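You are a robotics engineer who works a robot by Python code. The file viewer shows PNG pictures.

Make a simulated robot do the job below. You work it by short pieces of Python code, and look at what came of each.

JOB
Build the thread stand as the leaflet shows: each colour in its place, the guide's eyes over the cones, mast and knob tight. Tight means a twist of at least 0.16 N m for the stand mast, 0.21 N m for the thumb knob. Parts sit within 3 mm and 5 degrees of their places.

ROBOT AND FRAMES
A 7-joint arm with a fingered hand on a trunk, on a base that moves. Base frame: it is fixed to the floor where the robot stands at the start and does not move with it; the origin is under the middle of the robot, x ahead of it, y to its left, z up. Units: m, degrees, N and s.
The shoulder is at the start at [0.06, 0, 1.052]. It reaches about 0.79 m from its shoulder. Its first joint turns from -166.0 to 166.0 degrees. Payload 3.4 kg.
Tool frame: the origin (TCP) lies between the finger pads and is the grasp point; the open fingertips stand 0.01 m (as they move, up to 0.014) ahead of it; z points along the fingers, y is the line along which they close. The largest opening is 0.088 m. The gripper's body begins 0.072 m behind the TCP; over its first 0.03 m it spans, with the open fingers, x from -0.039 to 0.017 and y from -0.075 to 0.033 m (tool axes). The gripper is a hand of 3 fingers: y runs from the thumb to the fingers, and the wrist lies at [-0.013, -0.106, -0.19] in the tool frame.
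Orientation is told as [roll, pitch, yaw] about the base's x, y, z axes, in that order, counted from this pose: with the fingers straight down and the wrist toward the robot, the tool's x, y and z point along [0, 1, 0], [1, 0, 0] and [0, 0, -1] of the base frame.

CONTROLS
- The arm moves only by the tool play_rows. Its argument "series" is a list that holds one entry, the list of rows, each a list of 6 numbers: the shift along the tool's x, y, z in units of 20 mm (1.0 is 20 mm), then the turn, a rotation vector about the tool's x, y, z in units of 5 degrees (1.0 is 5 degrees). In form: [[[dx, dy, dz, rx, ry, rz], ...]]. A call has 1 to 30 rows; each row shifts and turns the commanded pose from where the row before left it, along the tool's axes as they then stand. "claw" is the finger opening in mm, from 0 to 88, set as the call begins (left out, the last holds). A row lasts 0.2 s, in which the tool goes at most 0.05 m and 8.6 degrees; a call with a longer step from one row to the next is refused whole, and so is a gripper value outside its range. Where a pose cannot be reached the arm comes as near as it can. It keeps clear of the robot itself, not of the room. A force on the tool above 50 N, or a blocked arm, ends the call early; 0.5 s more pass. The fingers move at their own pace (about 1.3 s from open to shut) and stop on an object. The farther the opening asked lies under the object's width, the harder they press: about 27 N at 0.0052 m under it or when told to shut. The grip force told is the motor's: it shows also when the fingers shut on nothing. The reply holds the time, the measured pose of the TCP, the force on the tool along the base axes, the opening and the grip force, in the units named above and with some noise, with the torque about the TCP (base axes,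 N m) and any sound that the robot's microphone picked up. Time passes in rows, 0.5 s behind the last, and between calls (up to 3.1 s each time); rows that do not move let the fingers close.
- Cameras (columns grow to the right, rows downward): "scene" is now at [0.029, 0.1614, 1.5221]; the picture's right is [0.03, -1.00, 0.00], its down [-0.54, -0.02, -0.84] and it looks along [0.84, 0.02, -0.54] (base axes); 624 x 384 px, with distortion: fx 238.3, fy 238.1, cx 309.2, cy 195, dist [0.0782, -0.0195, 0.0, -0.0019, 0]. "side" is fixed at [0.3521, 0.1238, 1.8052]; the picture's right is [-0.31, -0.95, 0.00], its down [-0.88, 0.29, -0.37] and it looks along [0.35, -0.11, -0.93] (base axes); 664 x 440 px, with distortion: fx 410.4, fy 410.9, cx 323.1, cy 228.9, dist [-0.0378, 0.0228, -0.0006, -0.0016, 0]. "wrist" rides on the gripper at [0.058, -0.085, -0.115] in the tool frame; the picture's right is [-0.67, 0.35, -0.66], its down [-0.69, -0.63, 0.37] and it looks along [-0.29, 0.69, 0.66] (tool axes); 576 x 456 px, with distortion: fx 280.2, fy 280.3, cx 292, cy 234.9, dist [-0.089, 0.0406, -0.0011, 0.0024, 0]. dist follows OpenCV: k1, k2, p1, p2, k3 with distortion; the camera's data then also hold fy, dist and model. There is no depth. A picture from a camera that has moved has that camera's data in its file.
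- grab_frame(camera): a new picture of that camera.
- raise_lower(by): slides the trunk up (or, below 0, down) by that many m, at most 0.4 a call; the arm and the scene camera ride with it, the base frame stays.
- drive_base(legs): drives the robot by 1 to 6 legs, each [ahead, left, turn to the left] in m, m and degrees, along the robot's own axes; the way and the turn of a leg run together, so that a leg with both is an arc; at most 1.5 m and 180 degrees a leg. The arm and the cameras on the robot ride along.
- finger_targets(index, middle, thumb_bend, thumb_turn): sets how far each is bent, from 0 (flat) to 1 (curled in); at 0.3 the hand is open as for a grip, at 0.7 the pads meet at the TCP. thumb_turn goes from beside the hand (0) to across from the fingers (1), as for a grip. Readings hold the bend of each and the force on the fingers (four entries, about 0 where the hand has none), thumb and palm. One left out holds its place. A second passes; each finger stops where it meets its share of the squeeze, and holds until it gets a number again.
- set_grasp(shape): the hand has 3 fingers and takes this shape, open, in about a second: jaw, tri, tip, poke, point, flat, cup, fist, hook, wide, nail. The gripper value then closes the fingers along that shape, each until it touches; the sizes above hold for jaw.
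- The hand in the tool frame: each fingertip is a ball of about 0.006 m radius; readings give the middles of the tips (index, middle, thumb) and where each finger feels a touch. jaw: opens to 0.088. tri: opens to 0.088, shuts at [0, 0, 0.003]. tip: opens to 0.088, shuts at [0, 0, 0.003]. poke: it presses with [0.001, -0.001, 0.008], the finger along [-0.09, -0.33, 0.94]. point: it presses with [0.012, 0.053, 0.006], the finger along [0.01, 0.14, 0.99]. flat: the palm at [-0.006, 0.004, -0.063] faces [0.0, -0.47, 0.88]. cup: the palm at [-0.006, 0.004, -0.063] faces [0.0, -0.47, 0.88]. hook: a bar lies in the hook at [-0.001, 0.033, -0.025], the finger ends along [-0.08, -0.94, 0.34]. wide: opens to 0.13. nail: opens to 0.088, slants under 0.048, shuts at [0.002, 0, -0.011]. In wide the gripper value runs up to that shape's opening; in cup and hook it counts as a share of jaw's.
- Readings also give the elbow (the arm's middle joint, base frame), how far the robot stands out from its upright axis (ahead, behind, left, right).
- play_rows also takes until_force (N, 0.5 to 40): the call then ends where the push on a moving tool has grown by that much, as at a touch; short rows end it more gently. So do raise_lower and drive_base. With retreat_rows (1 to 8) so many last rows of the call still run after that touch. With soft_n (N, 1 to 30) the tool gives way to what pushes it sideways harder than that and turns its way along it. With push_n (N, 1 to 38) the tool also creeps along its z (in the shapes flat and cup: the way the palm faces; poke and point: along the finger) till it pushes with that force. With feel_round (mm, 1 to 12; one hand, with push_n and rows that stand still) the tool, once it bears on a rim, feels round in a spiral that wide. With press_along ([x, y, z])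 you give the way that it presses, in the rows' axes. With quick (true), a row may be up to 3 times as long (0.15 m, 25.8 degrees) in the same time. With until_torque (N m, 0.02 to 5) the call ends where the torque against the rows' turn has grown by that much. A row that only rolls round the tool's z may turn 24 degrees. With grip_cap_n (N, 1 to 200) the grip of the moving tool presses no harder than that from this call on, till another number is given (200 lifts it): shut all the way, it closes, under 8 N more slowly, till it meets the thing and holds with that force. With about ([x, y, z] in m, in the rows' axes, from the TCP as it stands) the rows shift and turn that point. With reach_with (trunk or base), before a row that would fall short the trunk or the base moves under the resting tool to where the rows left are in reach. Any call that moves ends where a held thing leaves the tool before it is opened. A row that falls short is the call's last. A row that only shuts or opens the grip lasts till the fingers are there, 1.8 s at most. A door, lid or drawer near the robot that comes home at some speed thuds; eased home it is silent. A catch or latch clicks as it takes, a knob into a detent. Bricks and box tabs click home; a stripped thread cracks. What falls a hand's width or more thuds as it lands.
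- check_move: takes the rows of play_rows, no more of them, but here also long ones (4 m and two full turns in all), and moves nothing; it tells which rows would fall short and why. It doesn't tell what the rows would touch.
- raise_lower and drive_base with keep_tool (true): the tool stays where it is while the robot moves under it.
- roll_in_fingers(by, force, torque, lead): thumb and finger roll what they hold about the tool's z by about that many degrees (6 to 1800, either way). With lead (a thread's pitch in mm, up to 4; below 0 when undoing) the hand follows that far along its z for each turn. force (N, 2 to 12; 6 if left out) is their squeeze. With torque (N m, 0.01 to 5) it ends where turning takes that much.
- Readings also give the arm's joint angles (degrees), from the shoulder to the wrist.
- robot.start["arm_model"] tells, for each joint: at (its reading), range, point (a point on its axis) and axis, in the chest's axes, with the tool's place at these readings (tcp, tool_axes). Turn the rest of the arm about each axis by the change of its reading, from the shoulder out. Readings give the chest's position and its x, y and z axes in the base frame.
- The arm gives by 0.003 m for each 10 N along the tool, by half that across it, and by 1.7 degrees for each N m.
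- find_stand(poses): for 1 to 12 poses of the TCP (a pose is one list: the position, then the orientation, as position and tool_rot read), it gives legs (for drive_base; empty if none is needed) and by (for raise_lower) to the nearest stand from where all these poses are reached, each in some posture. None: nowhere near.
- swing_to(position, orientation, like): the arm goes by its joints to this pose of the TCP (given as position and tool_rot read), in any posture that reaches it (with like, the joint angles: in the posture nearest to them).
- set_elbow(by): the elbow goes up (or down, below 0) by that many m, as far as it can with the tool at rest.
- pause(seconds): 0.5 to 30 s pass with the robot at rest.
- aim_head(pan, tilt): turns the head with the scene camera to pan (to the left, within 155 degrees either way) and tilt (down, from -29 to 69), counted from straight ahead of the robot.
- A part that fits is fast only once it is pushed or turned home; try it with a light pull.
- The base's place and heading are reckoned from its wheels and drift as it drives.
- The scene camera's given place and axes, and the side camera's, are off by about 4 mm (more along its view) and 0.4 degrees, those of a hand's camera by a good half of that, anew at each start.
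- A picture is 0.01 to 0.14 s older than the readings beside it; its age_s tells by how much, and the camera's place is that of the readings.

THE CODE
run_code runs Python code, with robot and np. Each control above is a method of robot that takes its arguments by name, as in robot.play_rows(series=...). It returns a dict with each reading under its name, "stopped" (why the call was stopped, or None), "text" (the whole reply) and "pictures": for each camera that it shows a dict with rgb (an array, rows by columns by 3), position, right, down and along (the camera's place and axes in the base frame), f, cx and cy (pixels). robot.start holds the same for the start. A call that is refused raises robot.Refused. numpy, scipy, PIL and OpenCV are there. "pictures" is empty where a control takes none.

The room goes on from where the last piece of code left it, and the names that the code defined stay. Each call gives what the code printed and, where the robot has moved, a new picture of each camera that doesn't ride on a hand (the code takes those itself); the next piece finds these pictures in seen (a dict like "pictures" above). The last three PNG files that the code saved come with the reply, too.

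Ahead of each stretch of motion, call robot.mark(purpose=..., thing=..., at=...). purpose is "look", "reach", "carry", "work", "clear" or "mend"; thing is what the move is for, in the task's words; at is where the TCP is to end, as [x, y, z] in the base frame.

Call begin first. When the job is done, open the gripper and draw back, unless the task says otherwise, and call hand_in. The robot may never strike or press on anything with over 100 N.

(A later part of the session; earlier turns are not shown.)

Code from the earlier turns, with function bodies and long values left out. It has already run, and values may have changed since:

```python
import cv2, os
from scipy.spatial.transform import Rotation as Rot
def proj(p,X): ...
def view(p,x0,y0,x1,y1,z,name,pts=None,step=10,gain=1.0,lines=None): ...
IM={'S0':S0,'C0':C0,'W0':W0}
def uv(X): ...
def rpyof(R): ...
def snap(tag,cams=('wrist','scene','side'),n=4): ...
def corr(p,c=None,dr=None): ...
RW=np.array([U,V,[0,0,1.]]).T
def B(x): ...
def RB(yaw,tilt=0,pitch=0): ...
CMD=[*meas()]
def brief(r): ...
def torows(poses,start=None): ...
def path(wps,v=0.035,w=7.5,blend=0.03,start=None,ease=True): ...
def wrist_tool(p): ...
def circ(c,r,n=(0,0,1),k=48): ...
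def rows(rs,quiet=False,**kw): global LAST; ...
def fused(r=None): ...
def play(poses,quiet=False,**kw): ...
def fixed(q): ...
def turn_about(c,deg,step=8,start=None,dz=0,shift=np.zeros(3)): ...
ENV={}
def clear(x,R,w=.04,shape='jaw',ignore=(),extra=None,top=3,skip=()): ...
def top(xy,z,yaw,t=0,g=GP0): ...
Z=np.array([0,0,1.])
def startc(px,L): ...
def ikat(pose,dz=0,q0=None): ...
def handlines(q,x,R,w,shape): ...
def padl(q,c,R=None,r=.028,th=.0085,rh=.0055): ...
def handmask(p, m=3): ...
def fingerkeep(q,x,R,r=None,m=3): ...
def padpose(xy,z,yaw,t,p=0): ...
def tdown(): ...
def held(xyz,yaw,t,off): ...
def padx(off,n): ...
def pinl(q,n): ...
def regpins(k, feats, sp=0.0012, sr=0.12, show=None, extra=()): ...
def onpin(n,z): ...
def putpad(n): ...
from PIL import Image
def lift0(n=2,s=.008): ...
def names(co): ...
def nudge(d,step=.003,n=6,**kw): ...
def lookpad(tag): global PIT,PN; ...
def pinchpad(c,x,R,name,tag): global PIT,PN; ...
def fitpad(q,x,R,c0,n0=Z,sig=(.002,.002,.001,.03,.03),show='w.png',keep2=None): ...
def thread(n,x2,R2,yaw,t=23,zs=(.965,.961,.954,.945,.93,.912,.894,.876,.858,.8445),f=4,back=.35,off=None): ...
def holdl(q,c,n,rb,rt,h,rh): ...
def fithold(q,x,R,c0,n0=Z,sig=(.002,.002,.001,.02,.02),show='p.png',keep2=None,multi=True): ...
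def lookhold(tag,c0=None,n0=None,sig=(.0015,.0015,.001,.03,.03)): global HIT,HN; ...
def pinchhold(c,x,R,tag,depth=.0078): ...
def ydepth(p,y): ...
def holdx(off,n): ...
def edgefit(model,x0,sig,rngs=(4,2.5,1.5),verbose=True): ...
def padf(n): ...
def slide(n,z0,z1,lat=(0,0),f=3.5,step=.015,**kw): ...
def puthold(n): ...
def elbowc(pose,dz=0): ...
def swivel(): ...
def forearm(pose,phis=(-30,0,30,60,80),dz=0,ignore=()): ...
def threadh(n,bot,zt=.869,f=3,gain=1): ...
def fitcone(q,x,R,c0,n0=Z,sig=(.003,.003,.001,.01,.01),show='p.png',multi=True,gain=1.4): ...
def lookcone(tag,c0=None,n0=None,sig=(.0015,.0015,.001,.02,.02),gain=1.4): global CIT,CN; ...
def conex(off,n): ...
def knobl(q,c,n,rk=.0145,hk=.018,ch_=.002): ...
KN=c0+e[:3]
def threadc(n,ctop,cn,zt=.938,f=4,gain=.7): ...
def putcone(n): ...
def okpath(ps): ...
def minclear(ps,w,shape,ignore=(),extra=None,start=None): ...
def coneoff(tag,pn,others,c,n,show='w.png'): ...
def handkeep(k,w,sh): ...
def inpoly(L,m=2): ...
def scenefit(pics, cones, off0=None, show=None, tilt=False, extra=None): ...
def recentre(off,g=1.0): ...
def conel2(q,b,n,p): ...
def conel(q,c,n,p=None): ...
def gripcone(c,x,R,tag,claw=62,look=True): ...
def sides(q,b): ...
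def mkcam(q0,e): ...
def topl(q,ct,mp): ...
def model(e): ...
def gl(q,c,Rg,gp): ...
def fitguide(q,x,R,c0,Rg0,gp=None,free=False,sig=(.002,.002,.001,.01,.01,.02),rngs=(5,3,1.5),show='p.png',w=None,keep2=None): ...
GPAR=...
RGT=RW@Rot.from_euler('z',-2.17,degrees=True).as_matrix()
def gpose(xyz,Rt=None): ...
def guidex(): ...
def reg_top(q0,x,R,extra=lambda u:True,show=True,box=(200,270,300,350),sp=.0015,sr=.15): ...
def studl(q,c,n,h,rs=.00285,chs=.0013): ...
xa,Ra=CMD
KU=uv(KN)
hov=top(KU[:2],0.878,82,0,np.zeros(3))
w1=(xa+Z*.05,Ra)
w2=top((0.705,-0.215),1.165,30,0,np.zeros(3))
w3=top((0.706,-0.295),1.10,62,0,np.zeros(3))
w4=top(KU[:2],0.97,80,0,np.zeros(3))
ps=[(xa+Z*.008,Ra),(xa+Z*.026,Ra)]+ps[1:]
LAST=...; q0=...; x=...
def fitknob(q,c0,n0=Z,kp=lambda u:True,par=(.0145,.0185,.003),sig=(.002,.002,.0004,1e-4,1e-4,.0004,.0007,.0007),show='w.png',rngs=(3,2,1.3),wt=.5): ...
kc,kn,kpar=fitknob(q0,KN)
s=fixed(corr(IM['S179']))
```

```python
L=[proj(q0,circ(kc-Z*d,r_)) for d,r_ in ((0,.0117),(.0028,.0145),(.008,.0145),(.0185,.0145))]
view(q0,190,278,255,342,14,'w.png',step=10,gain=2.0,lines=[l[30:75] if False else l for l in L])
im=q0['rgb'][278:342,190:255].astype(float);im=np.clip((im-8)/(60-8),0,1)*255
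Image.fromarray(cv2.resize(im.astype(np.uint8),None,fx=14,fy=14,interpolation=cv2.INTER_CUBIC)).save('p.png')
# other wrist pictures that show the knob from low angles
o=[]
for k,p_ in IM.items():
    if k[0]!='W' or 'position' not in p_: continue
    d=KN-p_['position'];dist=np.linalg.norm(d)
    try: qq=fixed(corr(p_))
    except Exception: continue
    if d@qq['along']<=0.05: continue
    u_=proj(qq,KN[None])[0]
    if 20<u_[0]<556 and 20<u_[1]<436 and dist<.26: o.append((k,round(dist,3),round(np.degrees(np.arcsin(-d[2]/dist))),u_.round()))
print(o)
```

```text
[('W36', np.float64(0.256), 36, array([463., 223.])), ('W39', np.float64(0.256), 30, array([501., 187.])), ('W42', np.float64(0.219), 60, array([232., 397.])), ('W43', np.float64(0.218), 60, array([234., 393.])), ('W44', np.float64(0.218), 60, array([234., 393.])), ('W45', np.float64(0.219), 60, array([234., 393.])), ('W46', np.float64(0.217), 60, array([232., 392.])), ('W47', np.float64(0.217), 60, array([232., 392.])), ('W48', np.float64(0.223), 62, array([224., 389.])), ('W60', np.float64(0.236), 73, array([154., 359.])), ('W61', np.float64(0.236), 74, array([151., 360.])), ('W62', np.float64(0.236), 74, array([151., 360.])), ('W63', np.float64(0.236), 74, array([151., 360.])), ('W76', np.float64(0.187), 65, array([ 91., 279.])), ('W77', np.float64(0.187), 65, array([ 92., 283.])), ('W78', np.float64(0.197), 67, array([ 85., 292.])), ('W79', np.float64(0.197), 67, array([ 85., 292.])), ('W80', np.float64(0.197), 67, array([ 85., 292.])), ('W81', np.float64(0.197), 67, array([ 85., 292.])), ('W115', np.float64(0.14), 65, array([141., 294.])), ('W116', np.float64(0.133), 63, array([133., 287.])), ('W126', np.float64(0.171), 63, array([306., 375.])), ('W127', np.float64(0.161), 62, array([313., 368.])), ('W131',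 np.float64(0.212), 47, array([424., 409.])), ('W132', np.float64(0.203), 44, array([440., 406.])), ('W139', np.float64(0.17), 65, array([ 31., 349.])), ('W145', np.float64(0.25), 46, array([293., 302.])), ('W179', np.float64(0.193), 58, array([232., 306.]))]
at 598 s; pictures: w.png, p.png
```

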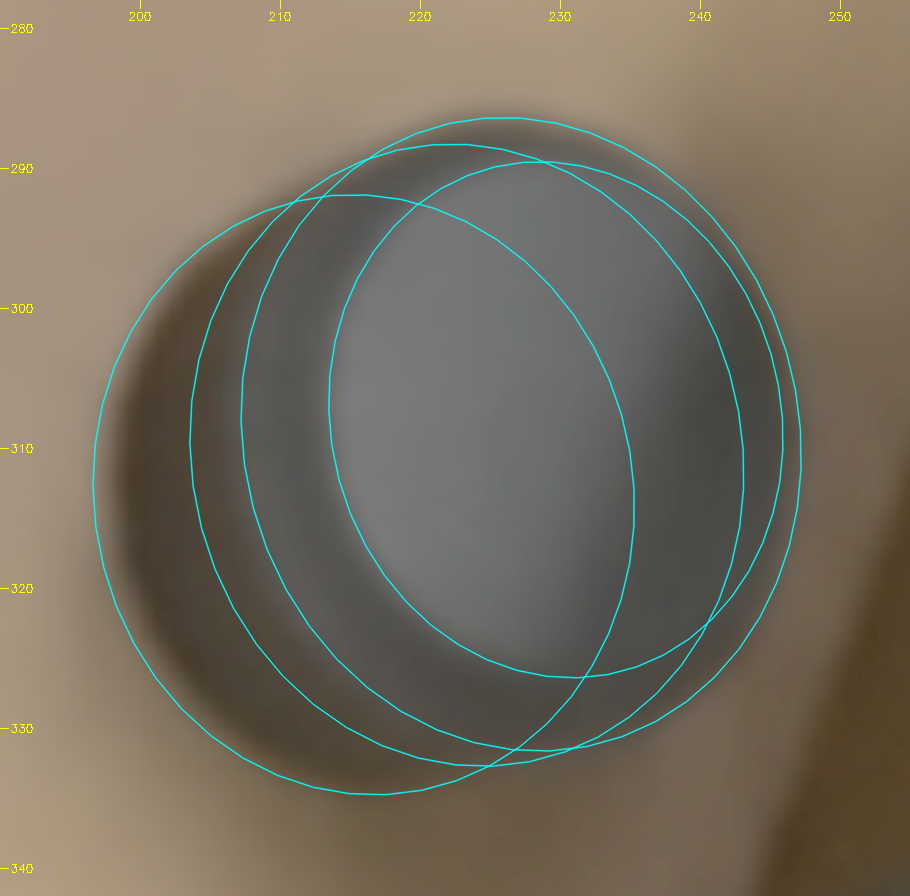

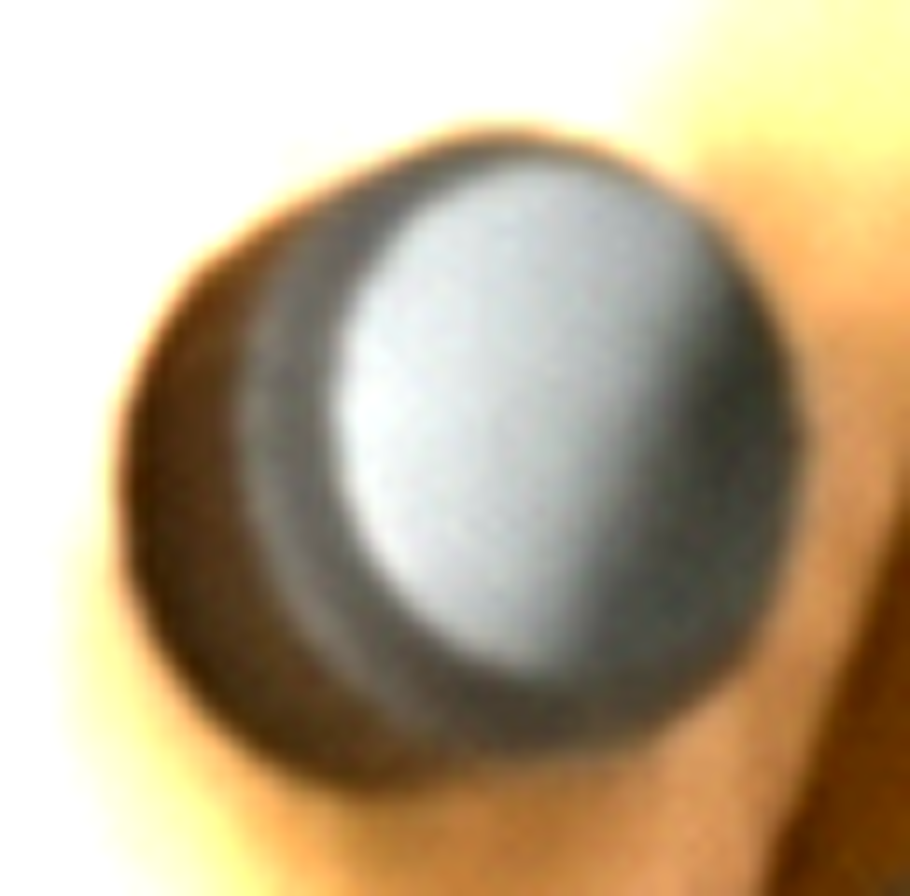

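```python
GK=np.array([-0.0005,-0.002,-0.005])  # knob top centre in the tool frame
Rk=RB(82,0.5,0)
tgt=(kc+(CMD[0]-x)-Rk@GK+Z*.0005,Rk)
ps=path([(tgt[0]+Z*.025,Rk),tgt],v=.016,blend=.01)
minclear(ps,.046,'jaw',ignore=())
if okpath(ps):
    r=play(ps,claw=46,until_force=None) if False else play(ps,claw=46)
    print(r['fingertips'])
    snap(180,('wrist',),n=6)
    p=IM['W180'];q0=fixed(corr(p));x,R=wrist_tool(p)
    kp=handkeep('W180',.046,'jaw')
    kc2,kn,_=fitknob(q0,kc,kp=kp,par=kpar,sig=(.002,.002,.0006,1e-4,1e-4,1e-4,1e-4,1e-4),rngs=(5,3,1.5))
    print('in tool',(R.T@(kc2-x)).round(4))
```

```text
clearance [(5.5, 'tray', 'tip', 4), (6.7, 'knob', 'tip', 3), (7.1, 'rack', 'tip', 4), (9.5, 'table', 'tip', 4), (39.6, 'plate', 'fing', 4)]
5 every row is in reach
t 600.5 uv [ 0.7075 -0.3005  0.8241] rot [ 0.2  0.3 82.2] F [ 0.3 -0.7  0.3] T [ 0.001 -0.022  0.01 ] w 0.0463 gf 0.0 ff [0.1, 0.0, 0.1, 0.0, 0.0, 0.1] q [-5.5, 59.1, -39.4, 79.2, 70.5, 81.0, -136.2] stopped: None
   | joints allow a turn about the tool's z of: [360.0, -70.0]
    cam [ 0.7072 -0.2989  0.8237] [ 0.17  0.34 82.21]    fk [ 0.7085 -0.2991  0.822 ] [ 0.31  0.26 82.19]    fused [ 0.7077 -0.2995  0.8233] [ 0.23  0.3  82.2 ]
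    aim [ 0.7073 -0.2996  0.8221]
[[0.0068, 0.029, 0.0037], [-0.007, 0.0287, 0.0026], [0.0005, -0.0296, 0.0033]]
knob top [ 0.7077 -0.3015  0.8265] tilt [-0.  0.] par [14.57 18.43  2.78] [96, 58]
in tool [-0.0008 -0.0025 -0.0027]
at 601 s; pictures: scene, side, w.png, p.png
```

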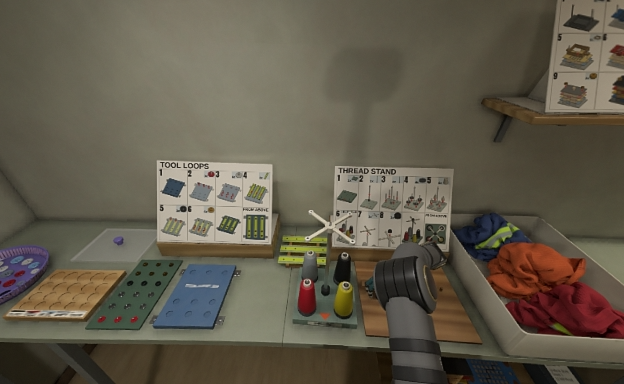

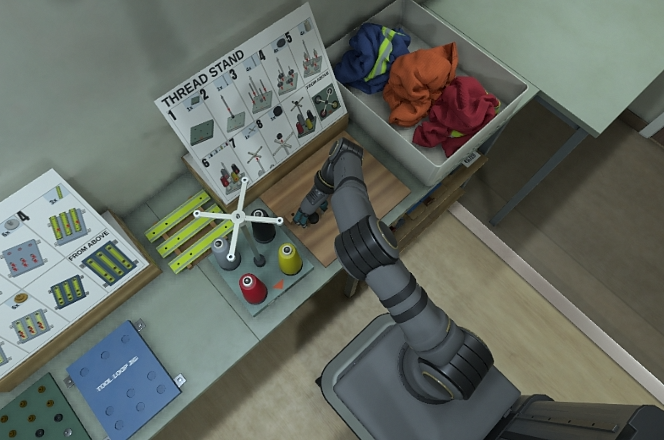

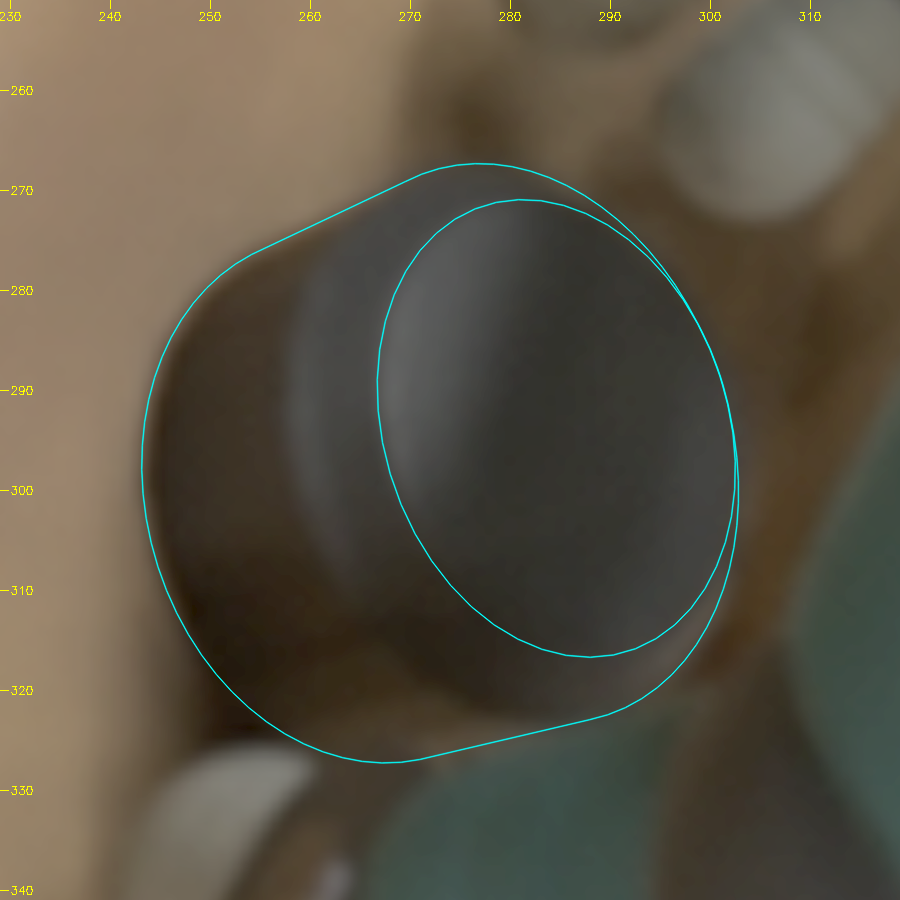

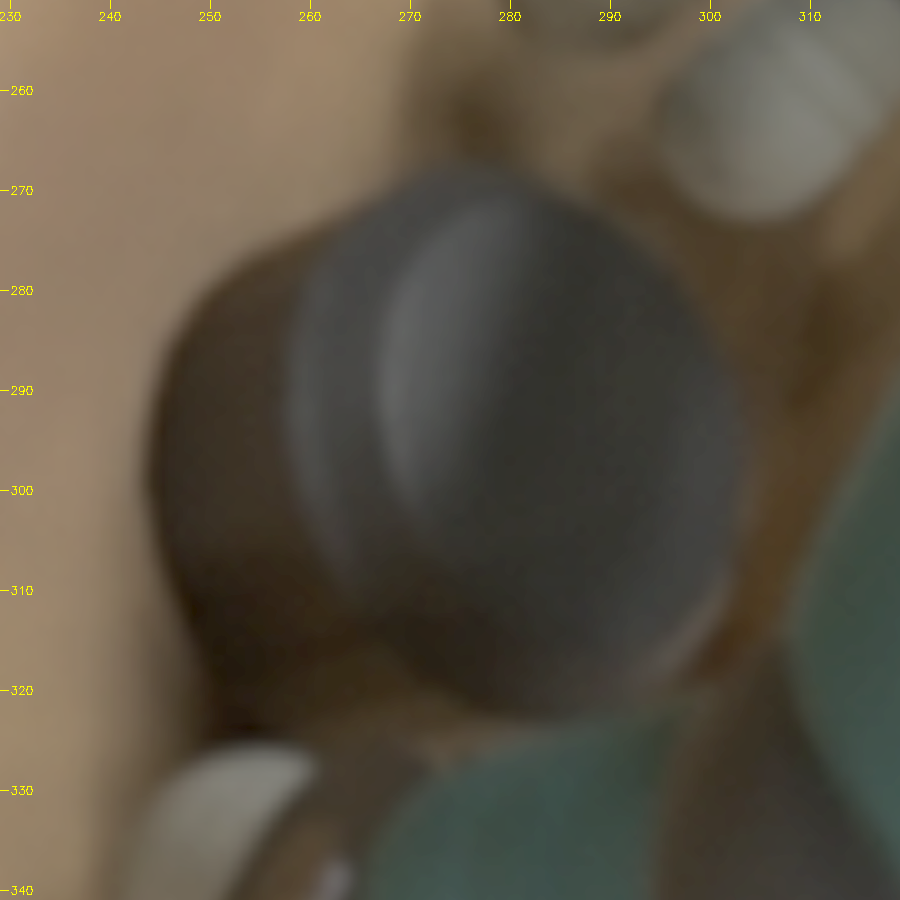

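```python
r=rows([[0,0,.0023/.02,0,0,0],[0]*6,[0]*6],claw=0,grip_cap_n=9)
print(r['fingertips'])
snap(181,('wrist',),n=6)
p=IM['W181'];q0=fixed(corr(p));x,R=wrist_tool(p)
kp=handkeep('W181',.027,'jaw')
kc3,kn,_=fitknob(q0,kc2,kp=kp,par=kpar,sig=(.002,.002,.0006,.02,.02,1e-4,1e-4,1e-4),rngs=(4,2.5,1.5))
print('in tool',(R.T@(kc3-x)).round(4),(R.T@kn).round(3))
```

```text
t 601.7 uv [ 0.7082 -0.299   0.8211] rot [ 0.2  0.3 82.2] F [ 0.5 -0.2  0.5] T [-0.013 -0.005 -0.02 ] w 0.0186 gf 5.9 ff [0.9, 1.2, 0.0, 0.0, 2.1, 0.1] q [-5.3, 59.5, -39.1, 78.9, 70.6, 80.8, -136.3] stopped: None
   | mean force: [0.18, 0.02, 0.25]
   | touch: [[0.0058, 0.0109, 0.0041], [-0.006, 0.011, 0.0038], [-0.0007, -0.016, 0.0027]]
   | joints allow a turn about the tool's z of: [360.0, -70.0]
    cam [ 0.7085 -0.2979  0.8202] [ 0.21  0.26 82.4 ]    fk [ 0.7092 -0.2988  0.8193] [ 0.29  0.22 82.25]    fused [ 0.7086 -0.2986  0.8202] [ 0.23  0.26 82.28]
[[0.0072, 0.0145, 0.004], [-0.0067, 0.0155, 0.0038], [-0.0004, -0.0208, 0.0027]]
knob top [ 0.7083 -0.3009  0.8267] tilt [-0.41  0.05] par [14.55 18.42  2.79] [55, 34]
in tool [-0.0002 -0.003  -0.0065] [ 0.011 -0.005 -1.   ]
at 602 s; pictures: scene, side, w.png, p.png
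```

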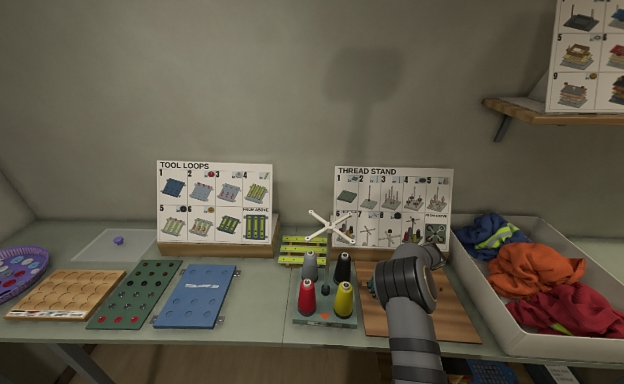

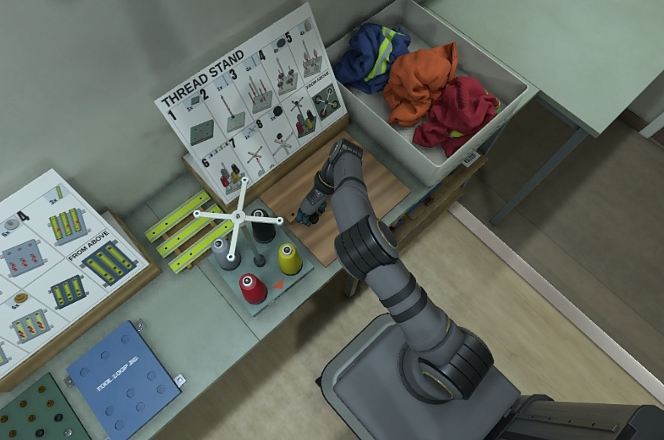

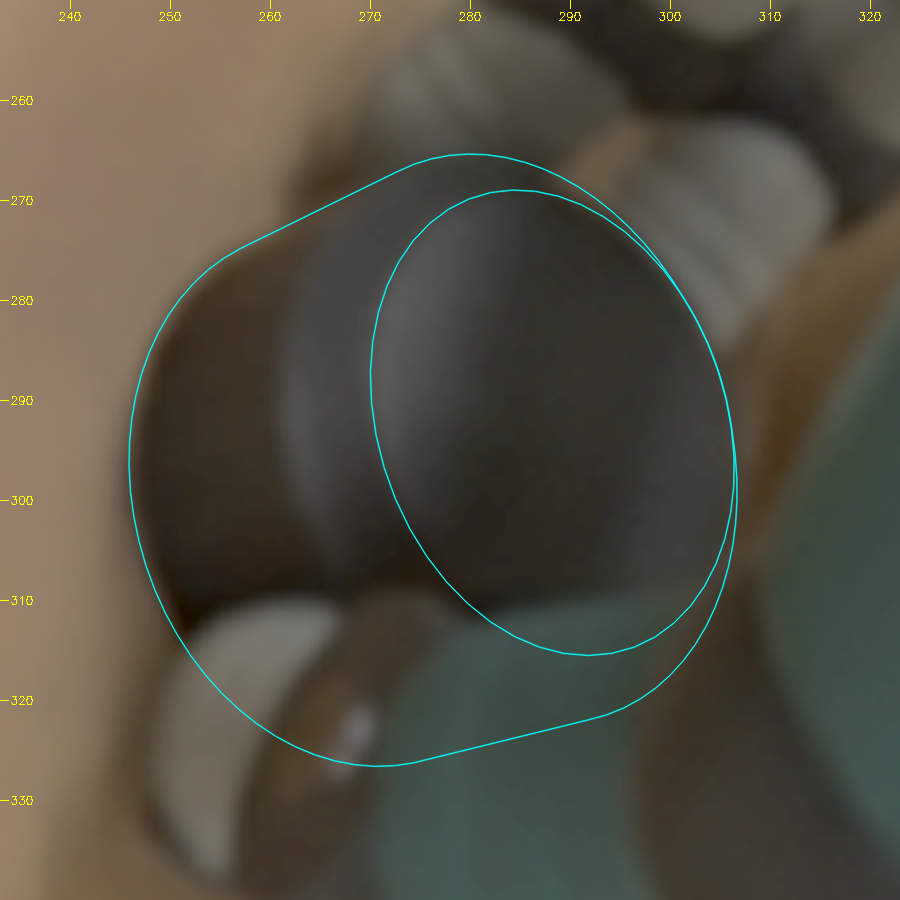

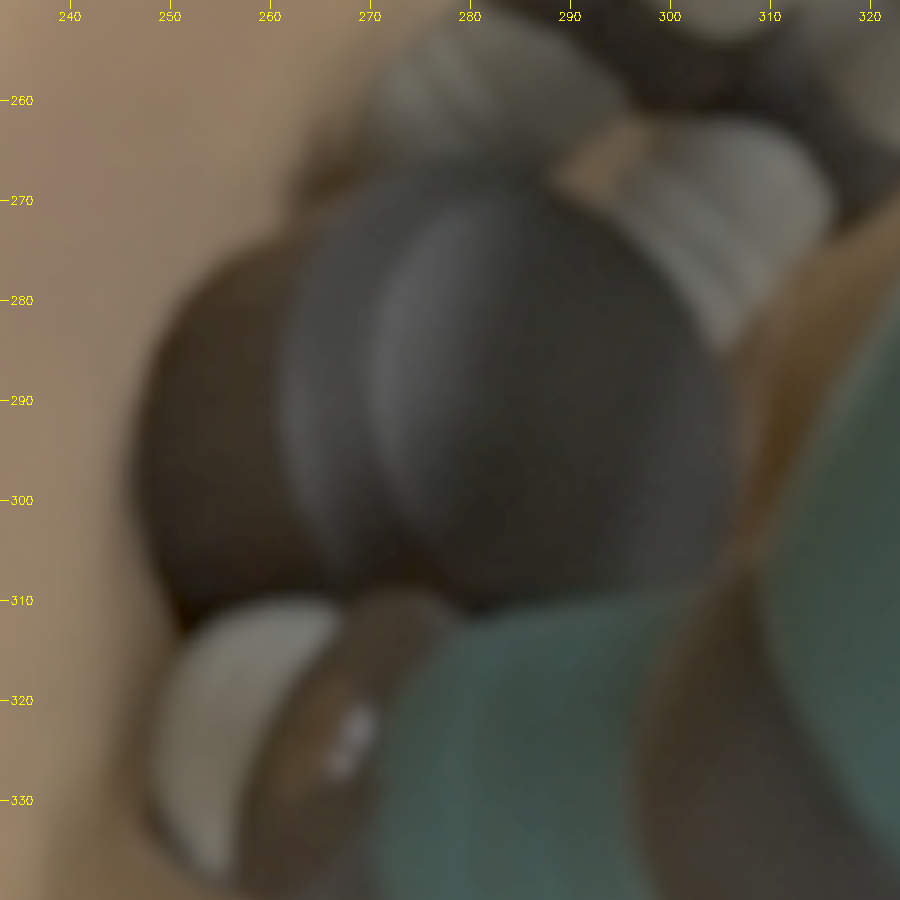

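```python
KIT=R.T@(kc3-x);print(KIT)
def kpose(xyz,yaw,t=0.3):
    R_=RB(yaw,t,0);return (B(xyz)-R_@KIT,R_)
kx=[(KIT+[0,0,.009],KIT+[0,0,.0095],.016,'knobheld')]
xa,Ra=CMD
w1=(xa+Z*.06,Ra)
w2=kpose((0.708,-0.29,1.06),86);w3=kpose((0.706,-0.225,1.165),90);w4=kpose((0.7041,-0.1201,1.172),95);w5=kpose((0.7041,-0.1201,1.148),95)
ps=[(xa,Ra),(xa+Z*.006,Ra)]+path([w1,w2,w3,w4,w5],v=.04,blend=.02,start=(xa+Z*.006,Ra))
for p_ in ps: print(uv(p_[0]),rpyof(RW.T@p_[1]).round(0),clear(*p_,.029,'jaw',ignore=('knob',),extra=kx,top=2))
print(okpath(ps));print(forearm(w5))
cc=B([0.7041,-0.1201,1.13])
print(robot.check_move(series=[torows([w1,w2,w3,w4,w5]+turn_about(cc,-185,12,start=w5))])['text'])
```

```text
[-0.0002 -0.003  -0.0065]
[ 0.7086 -0.2986  0.8202] [ 0.  0. 82.] [(-5.8, 'tray', 'knobheld'), (-1.8, 'table', 'knobheld')]
[ 0.7086 -0.2986  0.8262] [ 0.  0. 82.] [(0.2, 'tray', 'knobheld'), (4.2, 'table', 'knobheld')]
[ 0.7086 -0.2986  0.8449] [ 0.  0. 82.] [(14.1, 'rack', 'knobheld'), (18.9, 'tray', 'knobheld')]
[ 0.7086 -0.2981  0.8822] [ 0.  0. 82.] [(43.1, 'rack', 'knobheld'), (56.3, 'tray', 'knobheld')]
[ 0.7085 -0.2959  0.9195] [ 0.  0. 83.] [(61.3, 'coneBR', 'fing'), (75.6, 'pinBR', 'fing')]
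[ 0.7083 -0.2934  0.9568] [ 0.  0. 84.] [(70.7, 'coneBR', 'fing'), (80.0, 'pinBR', 'fing')]
[ 0.7082 -0.2909  0.9941] [ 0.  0. 85.] [(60.5, 'guide', 'palm'), (88.7, 'coneBR', 'tip')]
[ 0.7081 -0.2884  1.0314] [ 0.  0. 86.] [(45.7, 'guide', 'fing'), (109.7, 'coneBR', 'tip')]
[ 0.7077 -0.2787  1.0664] [ 0.  0. 87.] [(25.1, 'guide', 'fing'), (100.9, 'collar', 'fing')]
[ 0.707  -0.2593  1.0982] [ 0.  0. 88.] [(13.6, 'guide', 'fing'), (87.5, 'collar', 'fing')]
[ 0.7064 -0.2396  1.13  ] [ 0.  0. 89.] [(14.1, 'guide', 'tip'), (78.3, 'stud', 'fing')]
[ 0.7057 -0.2163  1.1557] [ 0.  0. 90.] [(27.8, 'guide', 'knobheld'), (72.9, 'stud', 'tip')]
[ 0.7049 -0.1808  1.1612] [ 0.  0. 92.] [(31.2, 'guide', 'knobheld'), (46.5, 'stud', 'tip')]
[ 0.7041 -0.1435  1.1637] [ 0.  0. 94.] [(30.1, 'stud', 'knobheld'), (33.7, 'guide', 'knobheld')]
[ 0.7036 -0.1174  1.1543] [ 0.  0. 95.] [(14.3, 'stud', 'knobheld'), (24.3, 'guide', 'knobheld')]
[ 0.7036 -0.1171  1.1415] [ 0.  0. 95.] [(1.5, 'stud', 'knobheld'), (11.5, 'guide', 'knobheld')]
16 every row is in reach
True
d0.550 -30:139guide/j110 0:148guide/j103 30:148guide/j100 60:140guide/j101 80:131guide/j103
every row is in reach
fingertips at the last pose, as now bent (base frame): [[0.703, 0.163, 1.139], [0.691, 0.157, 1.139], [0.682, 0.193, 1.14]]
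at 602 s; pictures: scene, side
```

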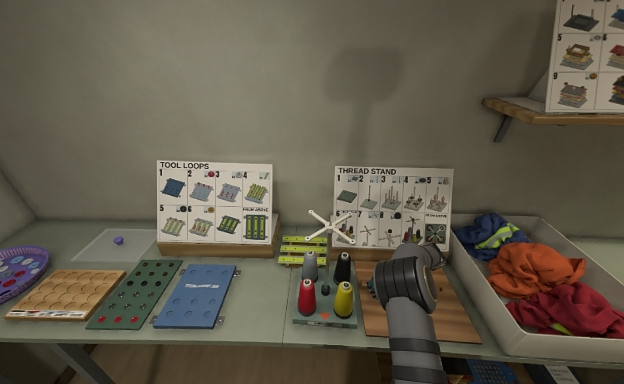

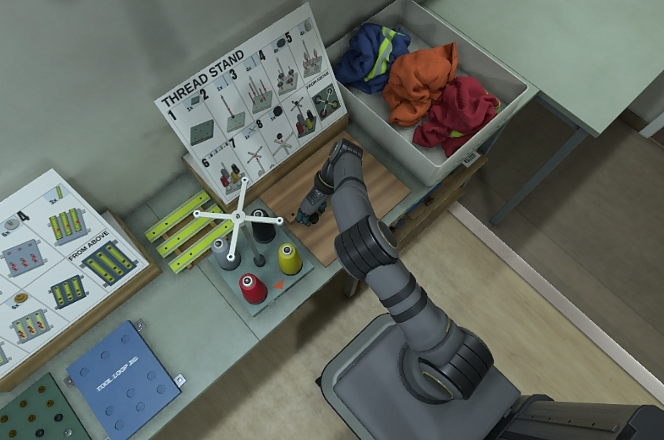

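```python
w2=kpose((0.708,-0.29,1.10),86);w3=kpose((0.706,-0.23,1.172),90);w4=kpose((0.7041,-0.1201,1.175),95);w5=kpose((0.7041,-0.1201,1.156),95);w6=kpose((0.7041,-0.1201,1.148),95)
ps=[(xa,Ra),(xa+Z*.006,Ra)]+path([w1,w2,w3,w4,w5],v=.04,blend=.02,start=(xa+Z*.006,Ra))+[w6]
minclear(ps[3:],.029,'jaw',ignore=('knob',),extra=kx,start=ps[2])
if okpath(ps):
    robot.mark(purpose='carry',thing='thumb knob onto the mast stud',at=list(map(float,kpose((0.7041,-0.1201,1.135),95)[0])))
    r=play(ps);print(r['fingertips'])
    ENV.pop('knob',None)
    snap(182,n=6)
    p=IM['W182'];q0=fixed(corr(p));x,R=wrist_tool(p)
    view(q0,60,130,400,456,3,'w.png',step=20,gain=1.2,lines=knobl(q0,x+R@KIT,-R[:,2],*kpar)+[l for _,l in gl(q0,B([.7041,-.1201,1.110]),RGT,GPAR)])
```

```text
clearance [(1.5, 'stud', 'knobheld', 13), (11.5, 'guide', 'knobheld', 13), (27.5, 'collar', 'knobheld', 13), (27.7, 'rack', 'knobheld', 0), (31.5, 'mast', 'knobheld', 13)]
17 every row is in reach
t 605.8 uv [ 0.6986 -0.1179  1.143 ] rot [ 0.2 -0.1 95. ] F [-0.7  0.2  0.4] T [-0.001  0.022  0.   ] w 0.0204 gf 9.0 ff [4.5, 4.2, 0.0, 0.0, 7.8, 0.0] q [-21.1, 35.2, -38.0, 50.9, 58.7, 105.3, -94.3] stopped: None
   | touch: [[0.005, 0.0105, 0.0026], [-0.0057, 0.0119, 0.0035], [-0.001, -0.0152, 0.0038]]
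   | joints allow a turn about the tool's z of: [180.0, -10.0]
    cam [ 0.6997 -0.1186  1.1431] [ 0.18 -0.03 95.09]    fk [ 0.6989 -0.1189  1.1448] [ 0.26 -0.16 95.05]    fused [ 0.6991 -0.1185  1.1436] [ 0.21 -0.1  95.04]
    aim [ 0.7036 -0.1171  1.1415]
[[0.0068, 0.0141, 0.0032], [-0.0068, 0.0163, 0.0028], [-0.0009, -0.0186, 0.0033]]
at 606 s; pictures: scene, side, w.png
```

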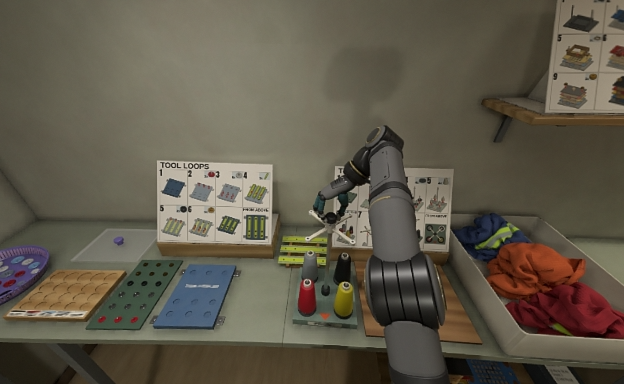

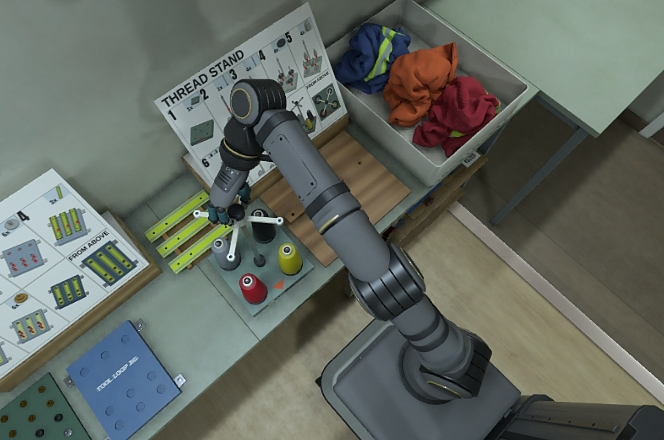

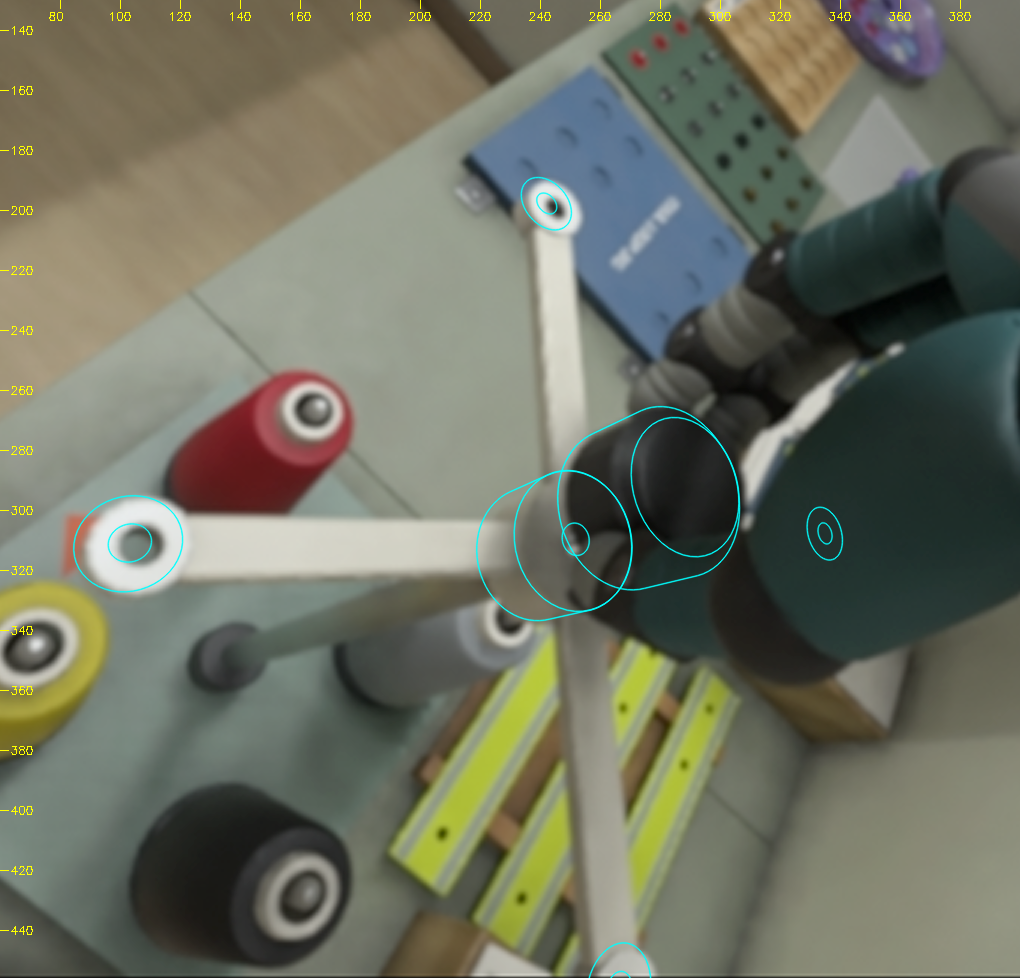

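```python
GC=B([.7041,-.1201,1.110])
def kg(tag,c0=None,Rg0=None,show=True,w=.029,k0=None,ksig=(.0012,.0012,.001,.012,.012,1e-4,1e-4,1e-4),gsig=(.003,.003,.002,.005,.005,.03)):
    p=IM['W%d'%tag];q=fixed(corr(p));x,R=wrist_tool(p)
    kp=fingerkeep(q,x,R,dict(fingertips=LAST['fingertips'],shape='jaw'))
    k0=x+R@KIT if k0 is None else k0
    kc_,kn_,_=fitknob(q,k0,n0=-R[:,2],kp=kp,par=kpar,sig=ksig,rngs=(4,2.5,1.5),show=None)
    out=inpoly(knobl(q,kc_,kn_,*kpar)[0],2)
    c_,Rg_,_=fitguide(q,x,R,GC if c0 is None else c0,RGT if Rg0 is None else Rg0,sig=gsig,rngs=(6,4,2.5,1.5),show=None,keep2=out)
    kb=kc_-kn_*kpar[1];d=uv(kb-c_)
    print('knob in tool',(R.T@(kc_-x)).round(4),'knob bottom - hub top (mm)',(d*1e3).round(2))
    if show: view(q,70,170,350,456,3.6,'w.png',step=20,gain=1.3,lines=knobl(q,kc_,kn_,*kpar)+[l for _,l in gl(q,c_,Rg_,GPAR)])
    return q,x,R,kc_,kn_,c_,Rg_
q,x,R,kc_,kn_,c_,Rg_=kg(182)
view(q,215,255,315,345,10,'p.png',step=10,gain=1.8,lines=knobl(q,kc_,kn_,*kpar)+[l for _,l in gl(q,c_,Rg_,GPAR)][:3])
```

```text
knob top [ 0.7011 -0.1207  1.1501] tilt [ 0.08 -0.16] par [14.51 18.4   2.79] [46, 7]
hub top [ 0.7058 -0.12    1.1107] tilt [-0.    0.04] turn -2.65 in tool [-0.0061 -0.002   0.0324] [46, 0, 47, 0, 0, 21, 53, 42, 106, 0, 23] 
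knob in tool [-0.0011 -0.0023 -0.007 ] knob bottom - hub top (mm) [-4.79 -0.67 20.97]
at 606 s; pictures: w.png, p.png
```

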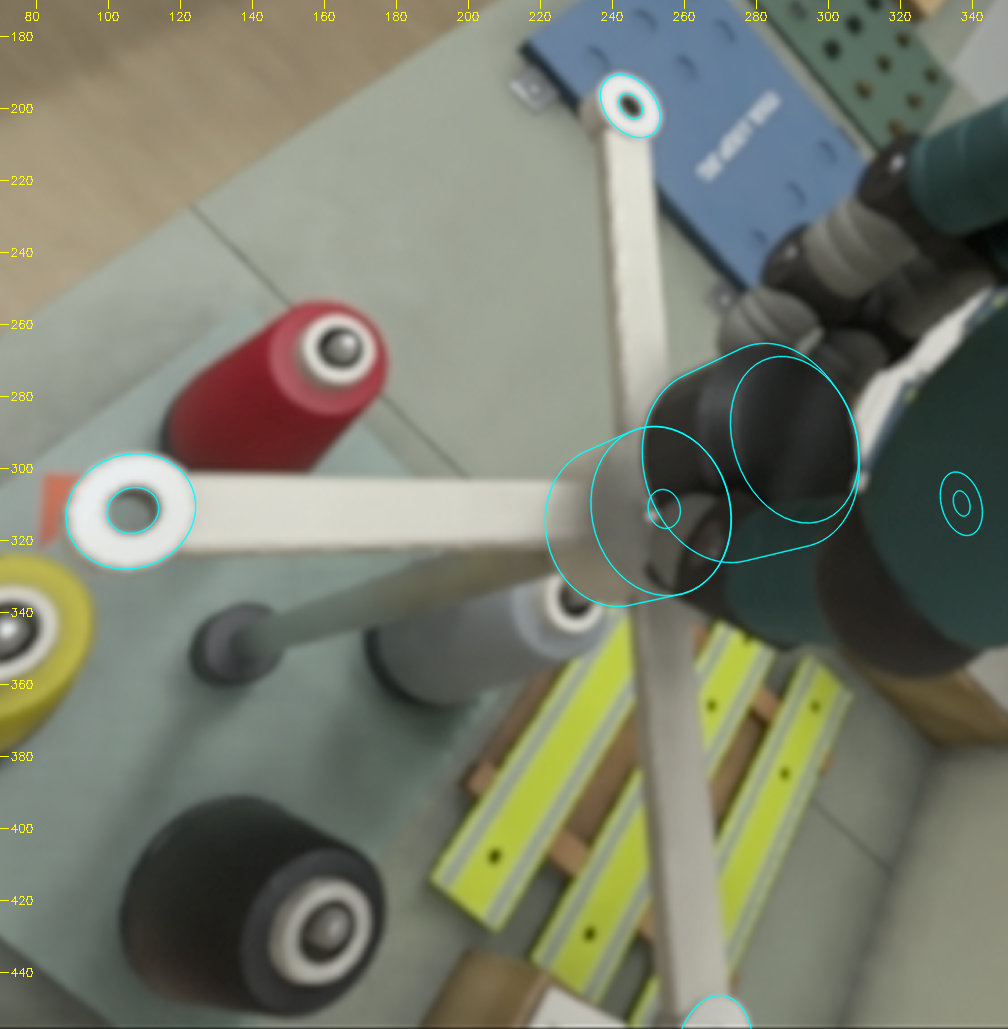

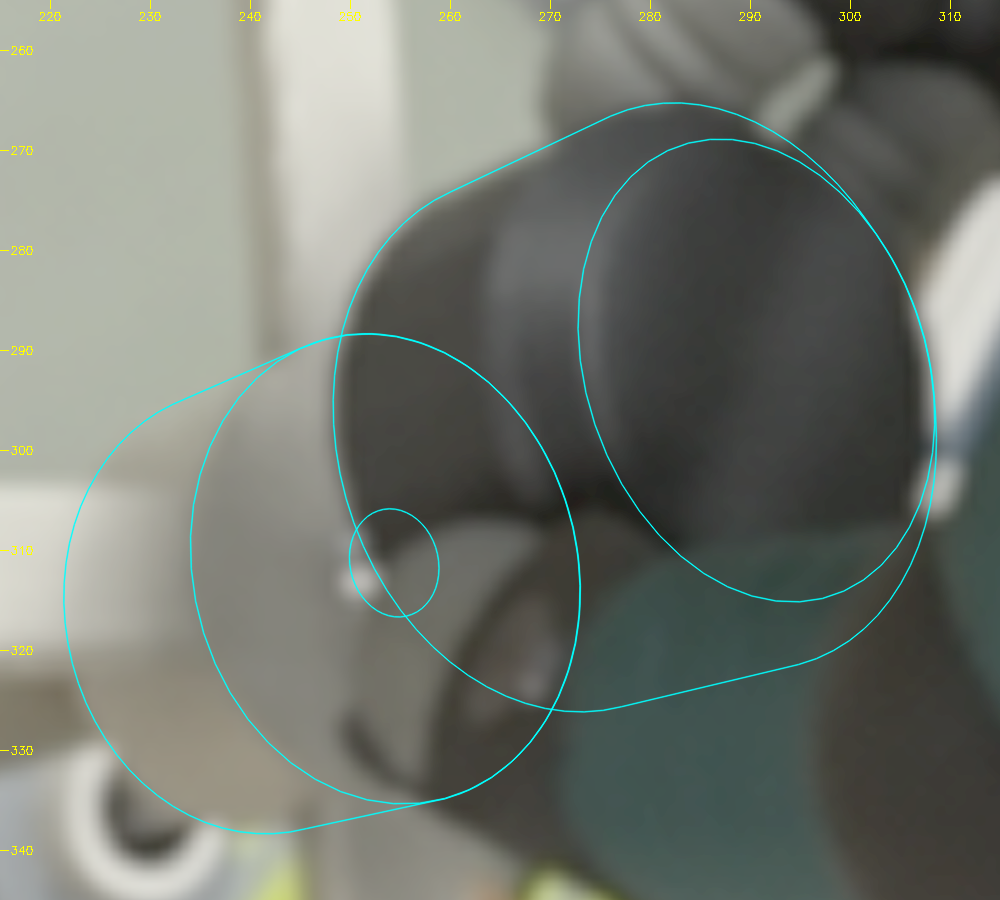

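```python
KIT=R.T@(kc_-x)
xa,Ra=CMD;d=B([.0041,.0002,-.0058])
ps=[(xa+d*.55,Ra),(xa+d,Ra)]
r=play(ps)
snap(183,('wrist',),n=6)
q,x,R,kc_,kn_,c_,Rg_=kg(183,c_,Rg_)
view(q,215,255,315,345,10,'p.png',step=10,gain=1.8,lines=knobl(q,kc_,kn_,*kpar)+[l for _,l in gl(q,c_,Rg_,GPAR)][:3])
```

```text
t 606.6 uv [ 0.7046 -0.1179  1.1376] rot [ 0.3  0.  95. ] F [ 0.2 -0.2 -0.3] T [0.013 0.005 0.01 ] w 0.0204 gf 9.4 ff [4.5, 4.1, 0.1, 0.0, 7.9, 0.1] q [-20.5, 36.4, -37.7, 50.2, 59.0, 104.9, -94.6] stopped: None
   | touch: [[0.0058, 0.0117, 0.003], [-0.0066, 0.0125, 0.003], [-0.0011, -0.0157, 0.0036]]
   | joints allow a turn about the tool's z of: [180.0, -10.0]
    cam [ 0.7034 -0.1182  1.137 ] [ 0.23 -0.05 95.1 ]    fk [ 0.7041 -0.1194  1.1382] [ 0.27 -0.07 94.99]    fused [ 0.704  -0.1185  1.1376] [ 0.27 -0.04 95.02]
    aim [ 0.7032 -0.1183  1.1378]
knob top [ 0.7047 -0.1204  1.144 ] tilt [ 0.16 -0.12] par [14.52 18.41  2.79] [48, 10]
hub top [ 0.7047 -0.1194  1.111 ] tilt [0.03 0.06] turn -2.62 in tool [-0.0013 -0.0014  0.026 ] [39, 0, 37, 0, 0, 22, 54, 44, 108, 2, 31] 
knob in tool [-0.0011 -0.0023 -0.0069] knob bottom - hub top (mm) [ 0.04 -0.87 14.5 ]
at 607 s; pictures: scene, side, w.png, p.png
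```

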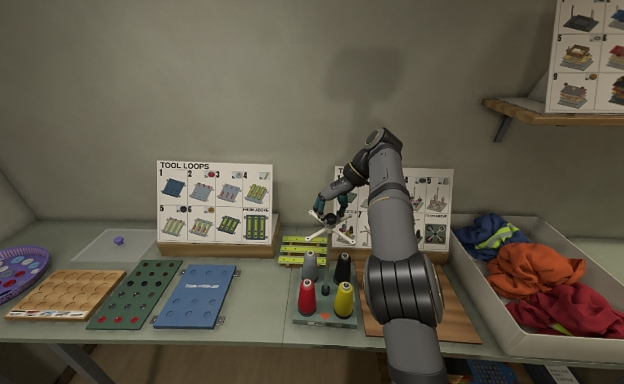

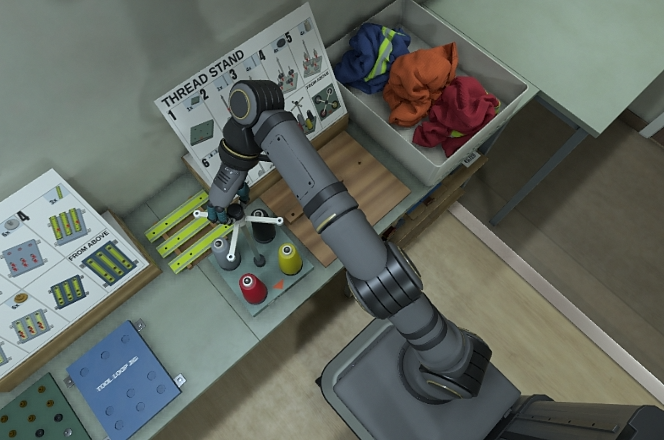

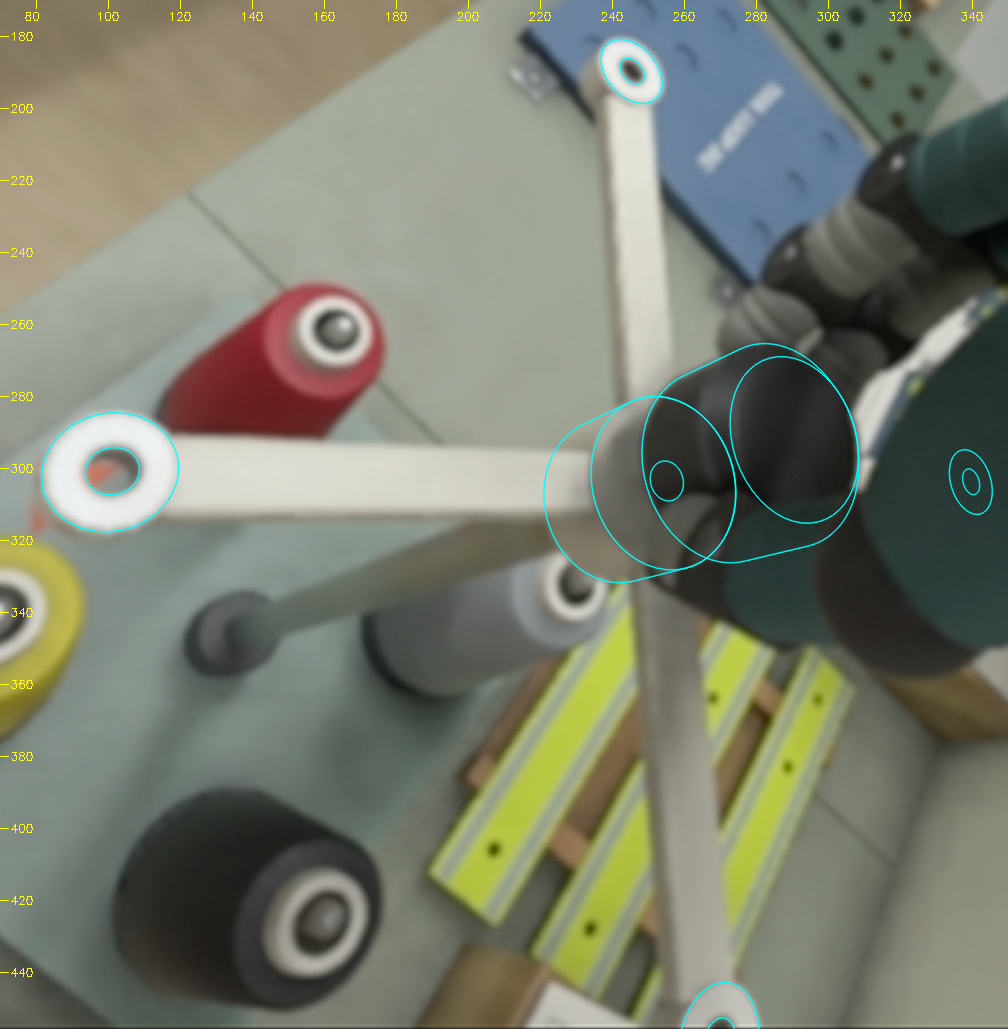

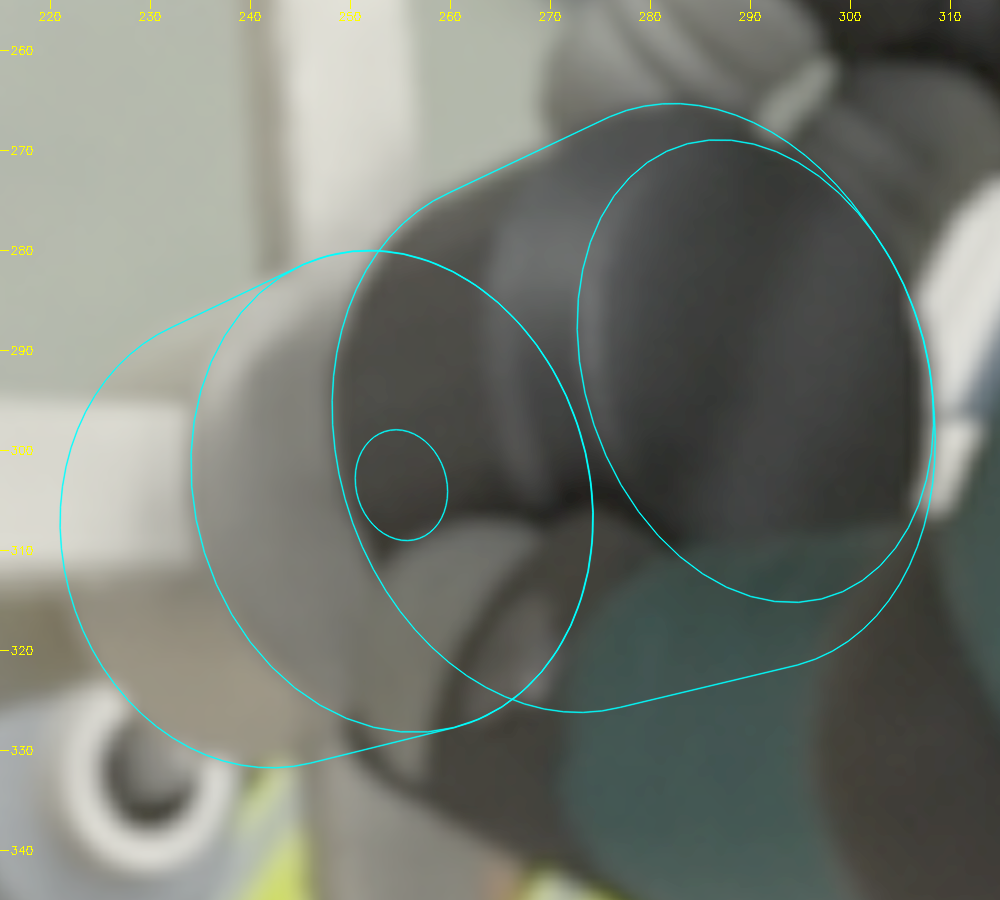

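```python
xa,Ra=CMD
ps=[(xa+B([-.0003,.0003,0])-Z*d,Ra) for d in np.cumsum([.002,.002,.002,.0015,.0015,.0015,.0015])]
r=play(ps,until_force=2.5)
snap(184,('wrist',),n=6)
q,x,R,kc_,kn_,c_,Rg_=kg(184,c_,Rg_)
```

```text
t 607.9 uv [ 0.704  -0.1173  1.1335] rot [ 0.2  0.  95. ] F [0.3 0.3 1.1] T [-0.004 -0.009 -0.03 ] w 0.0209 gf 8.4 ff [4.7, 4.2, 0.1, 0.1, 8.1, 0.1] q [-20.6, 36.4, -37.4, 50.9, 58.7, 104.3, -95.0] stopped: stopped in row 4: the force on the tool changed by as much as was asked; the commanded pose now lies on the row's line, as far along as the tool got
   | touch: [[0.005, 0.0117, 0.0031], [-0.0063, 0.0123, 0.0029], [-0.0011, -0.0147, 0.003]]
   | joints allow a turn about the tool's z of: [180.0, -10.0]
   | stopped in row 4: the force on the tool changed by as much as was asked; the commanded pose now lies on the row's line, as far along as the tool got
    cam [ 0.7042 -0.1165  1.1348] [ 0.17 -0.11 95.12]    fk [ 0.7048 -0.1188  1.1344] [ 0.29 -0.08 94.99]    fused [ 0.7043 -0.1175  1.1342] [ 0.22 -0.06 95.03]
    aim [ 0.7037 -0.1182  1.1256]
knob top [ 0.7056 -0.1185  1.1418] tilt [ 0.12 -0.16] par [14.52 18.41  2.79] [46, 7]
hub top [ 0.7044 -0.118   1.1125] tilt [0.07 0.04] turn -2.57 in tool [-0.0002 -0.0016  0.0223] [50, 0, 37, 0, 0, 22, 55, 46, 114, 0, 29] 
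knob in tool [-0.0012 -0.0022 -0.007 ] knob bottom - hub top (mm) [ 1.09 -0.44 10.93]
at 608 s; pictures: scene, side, w.png
```

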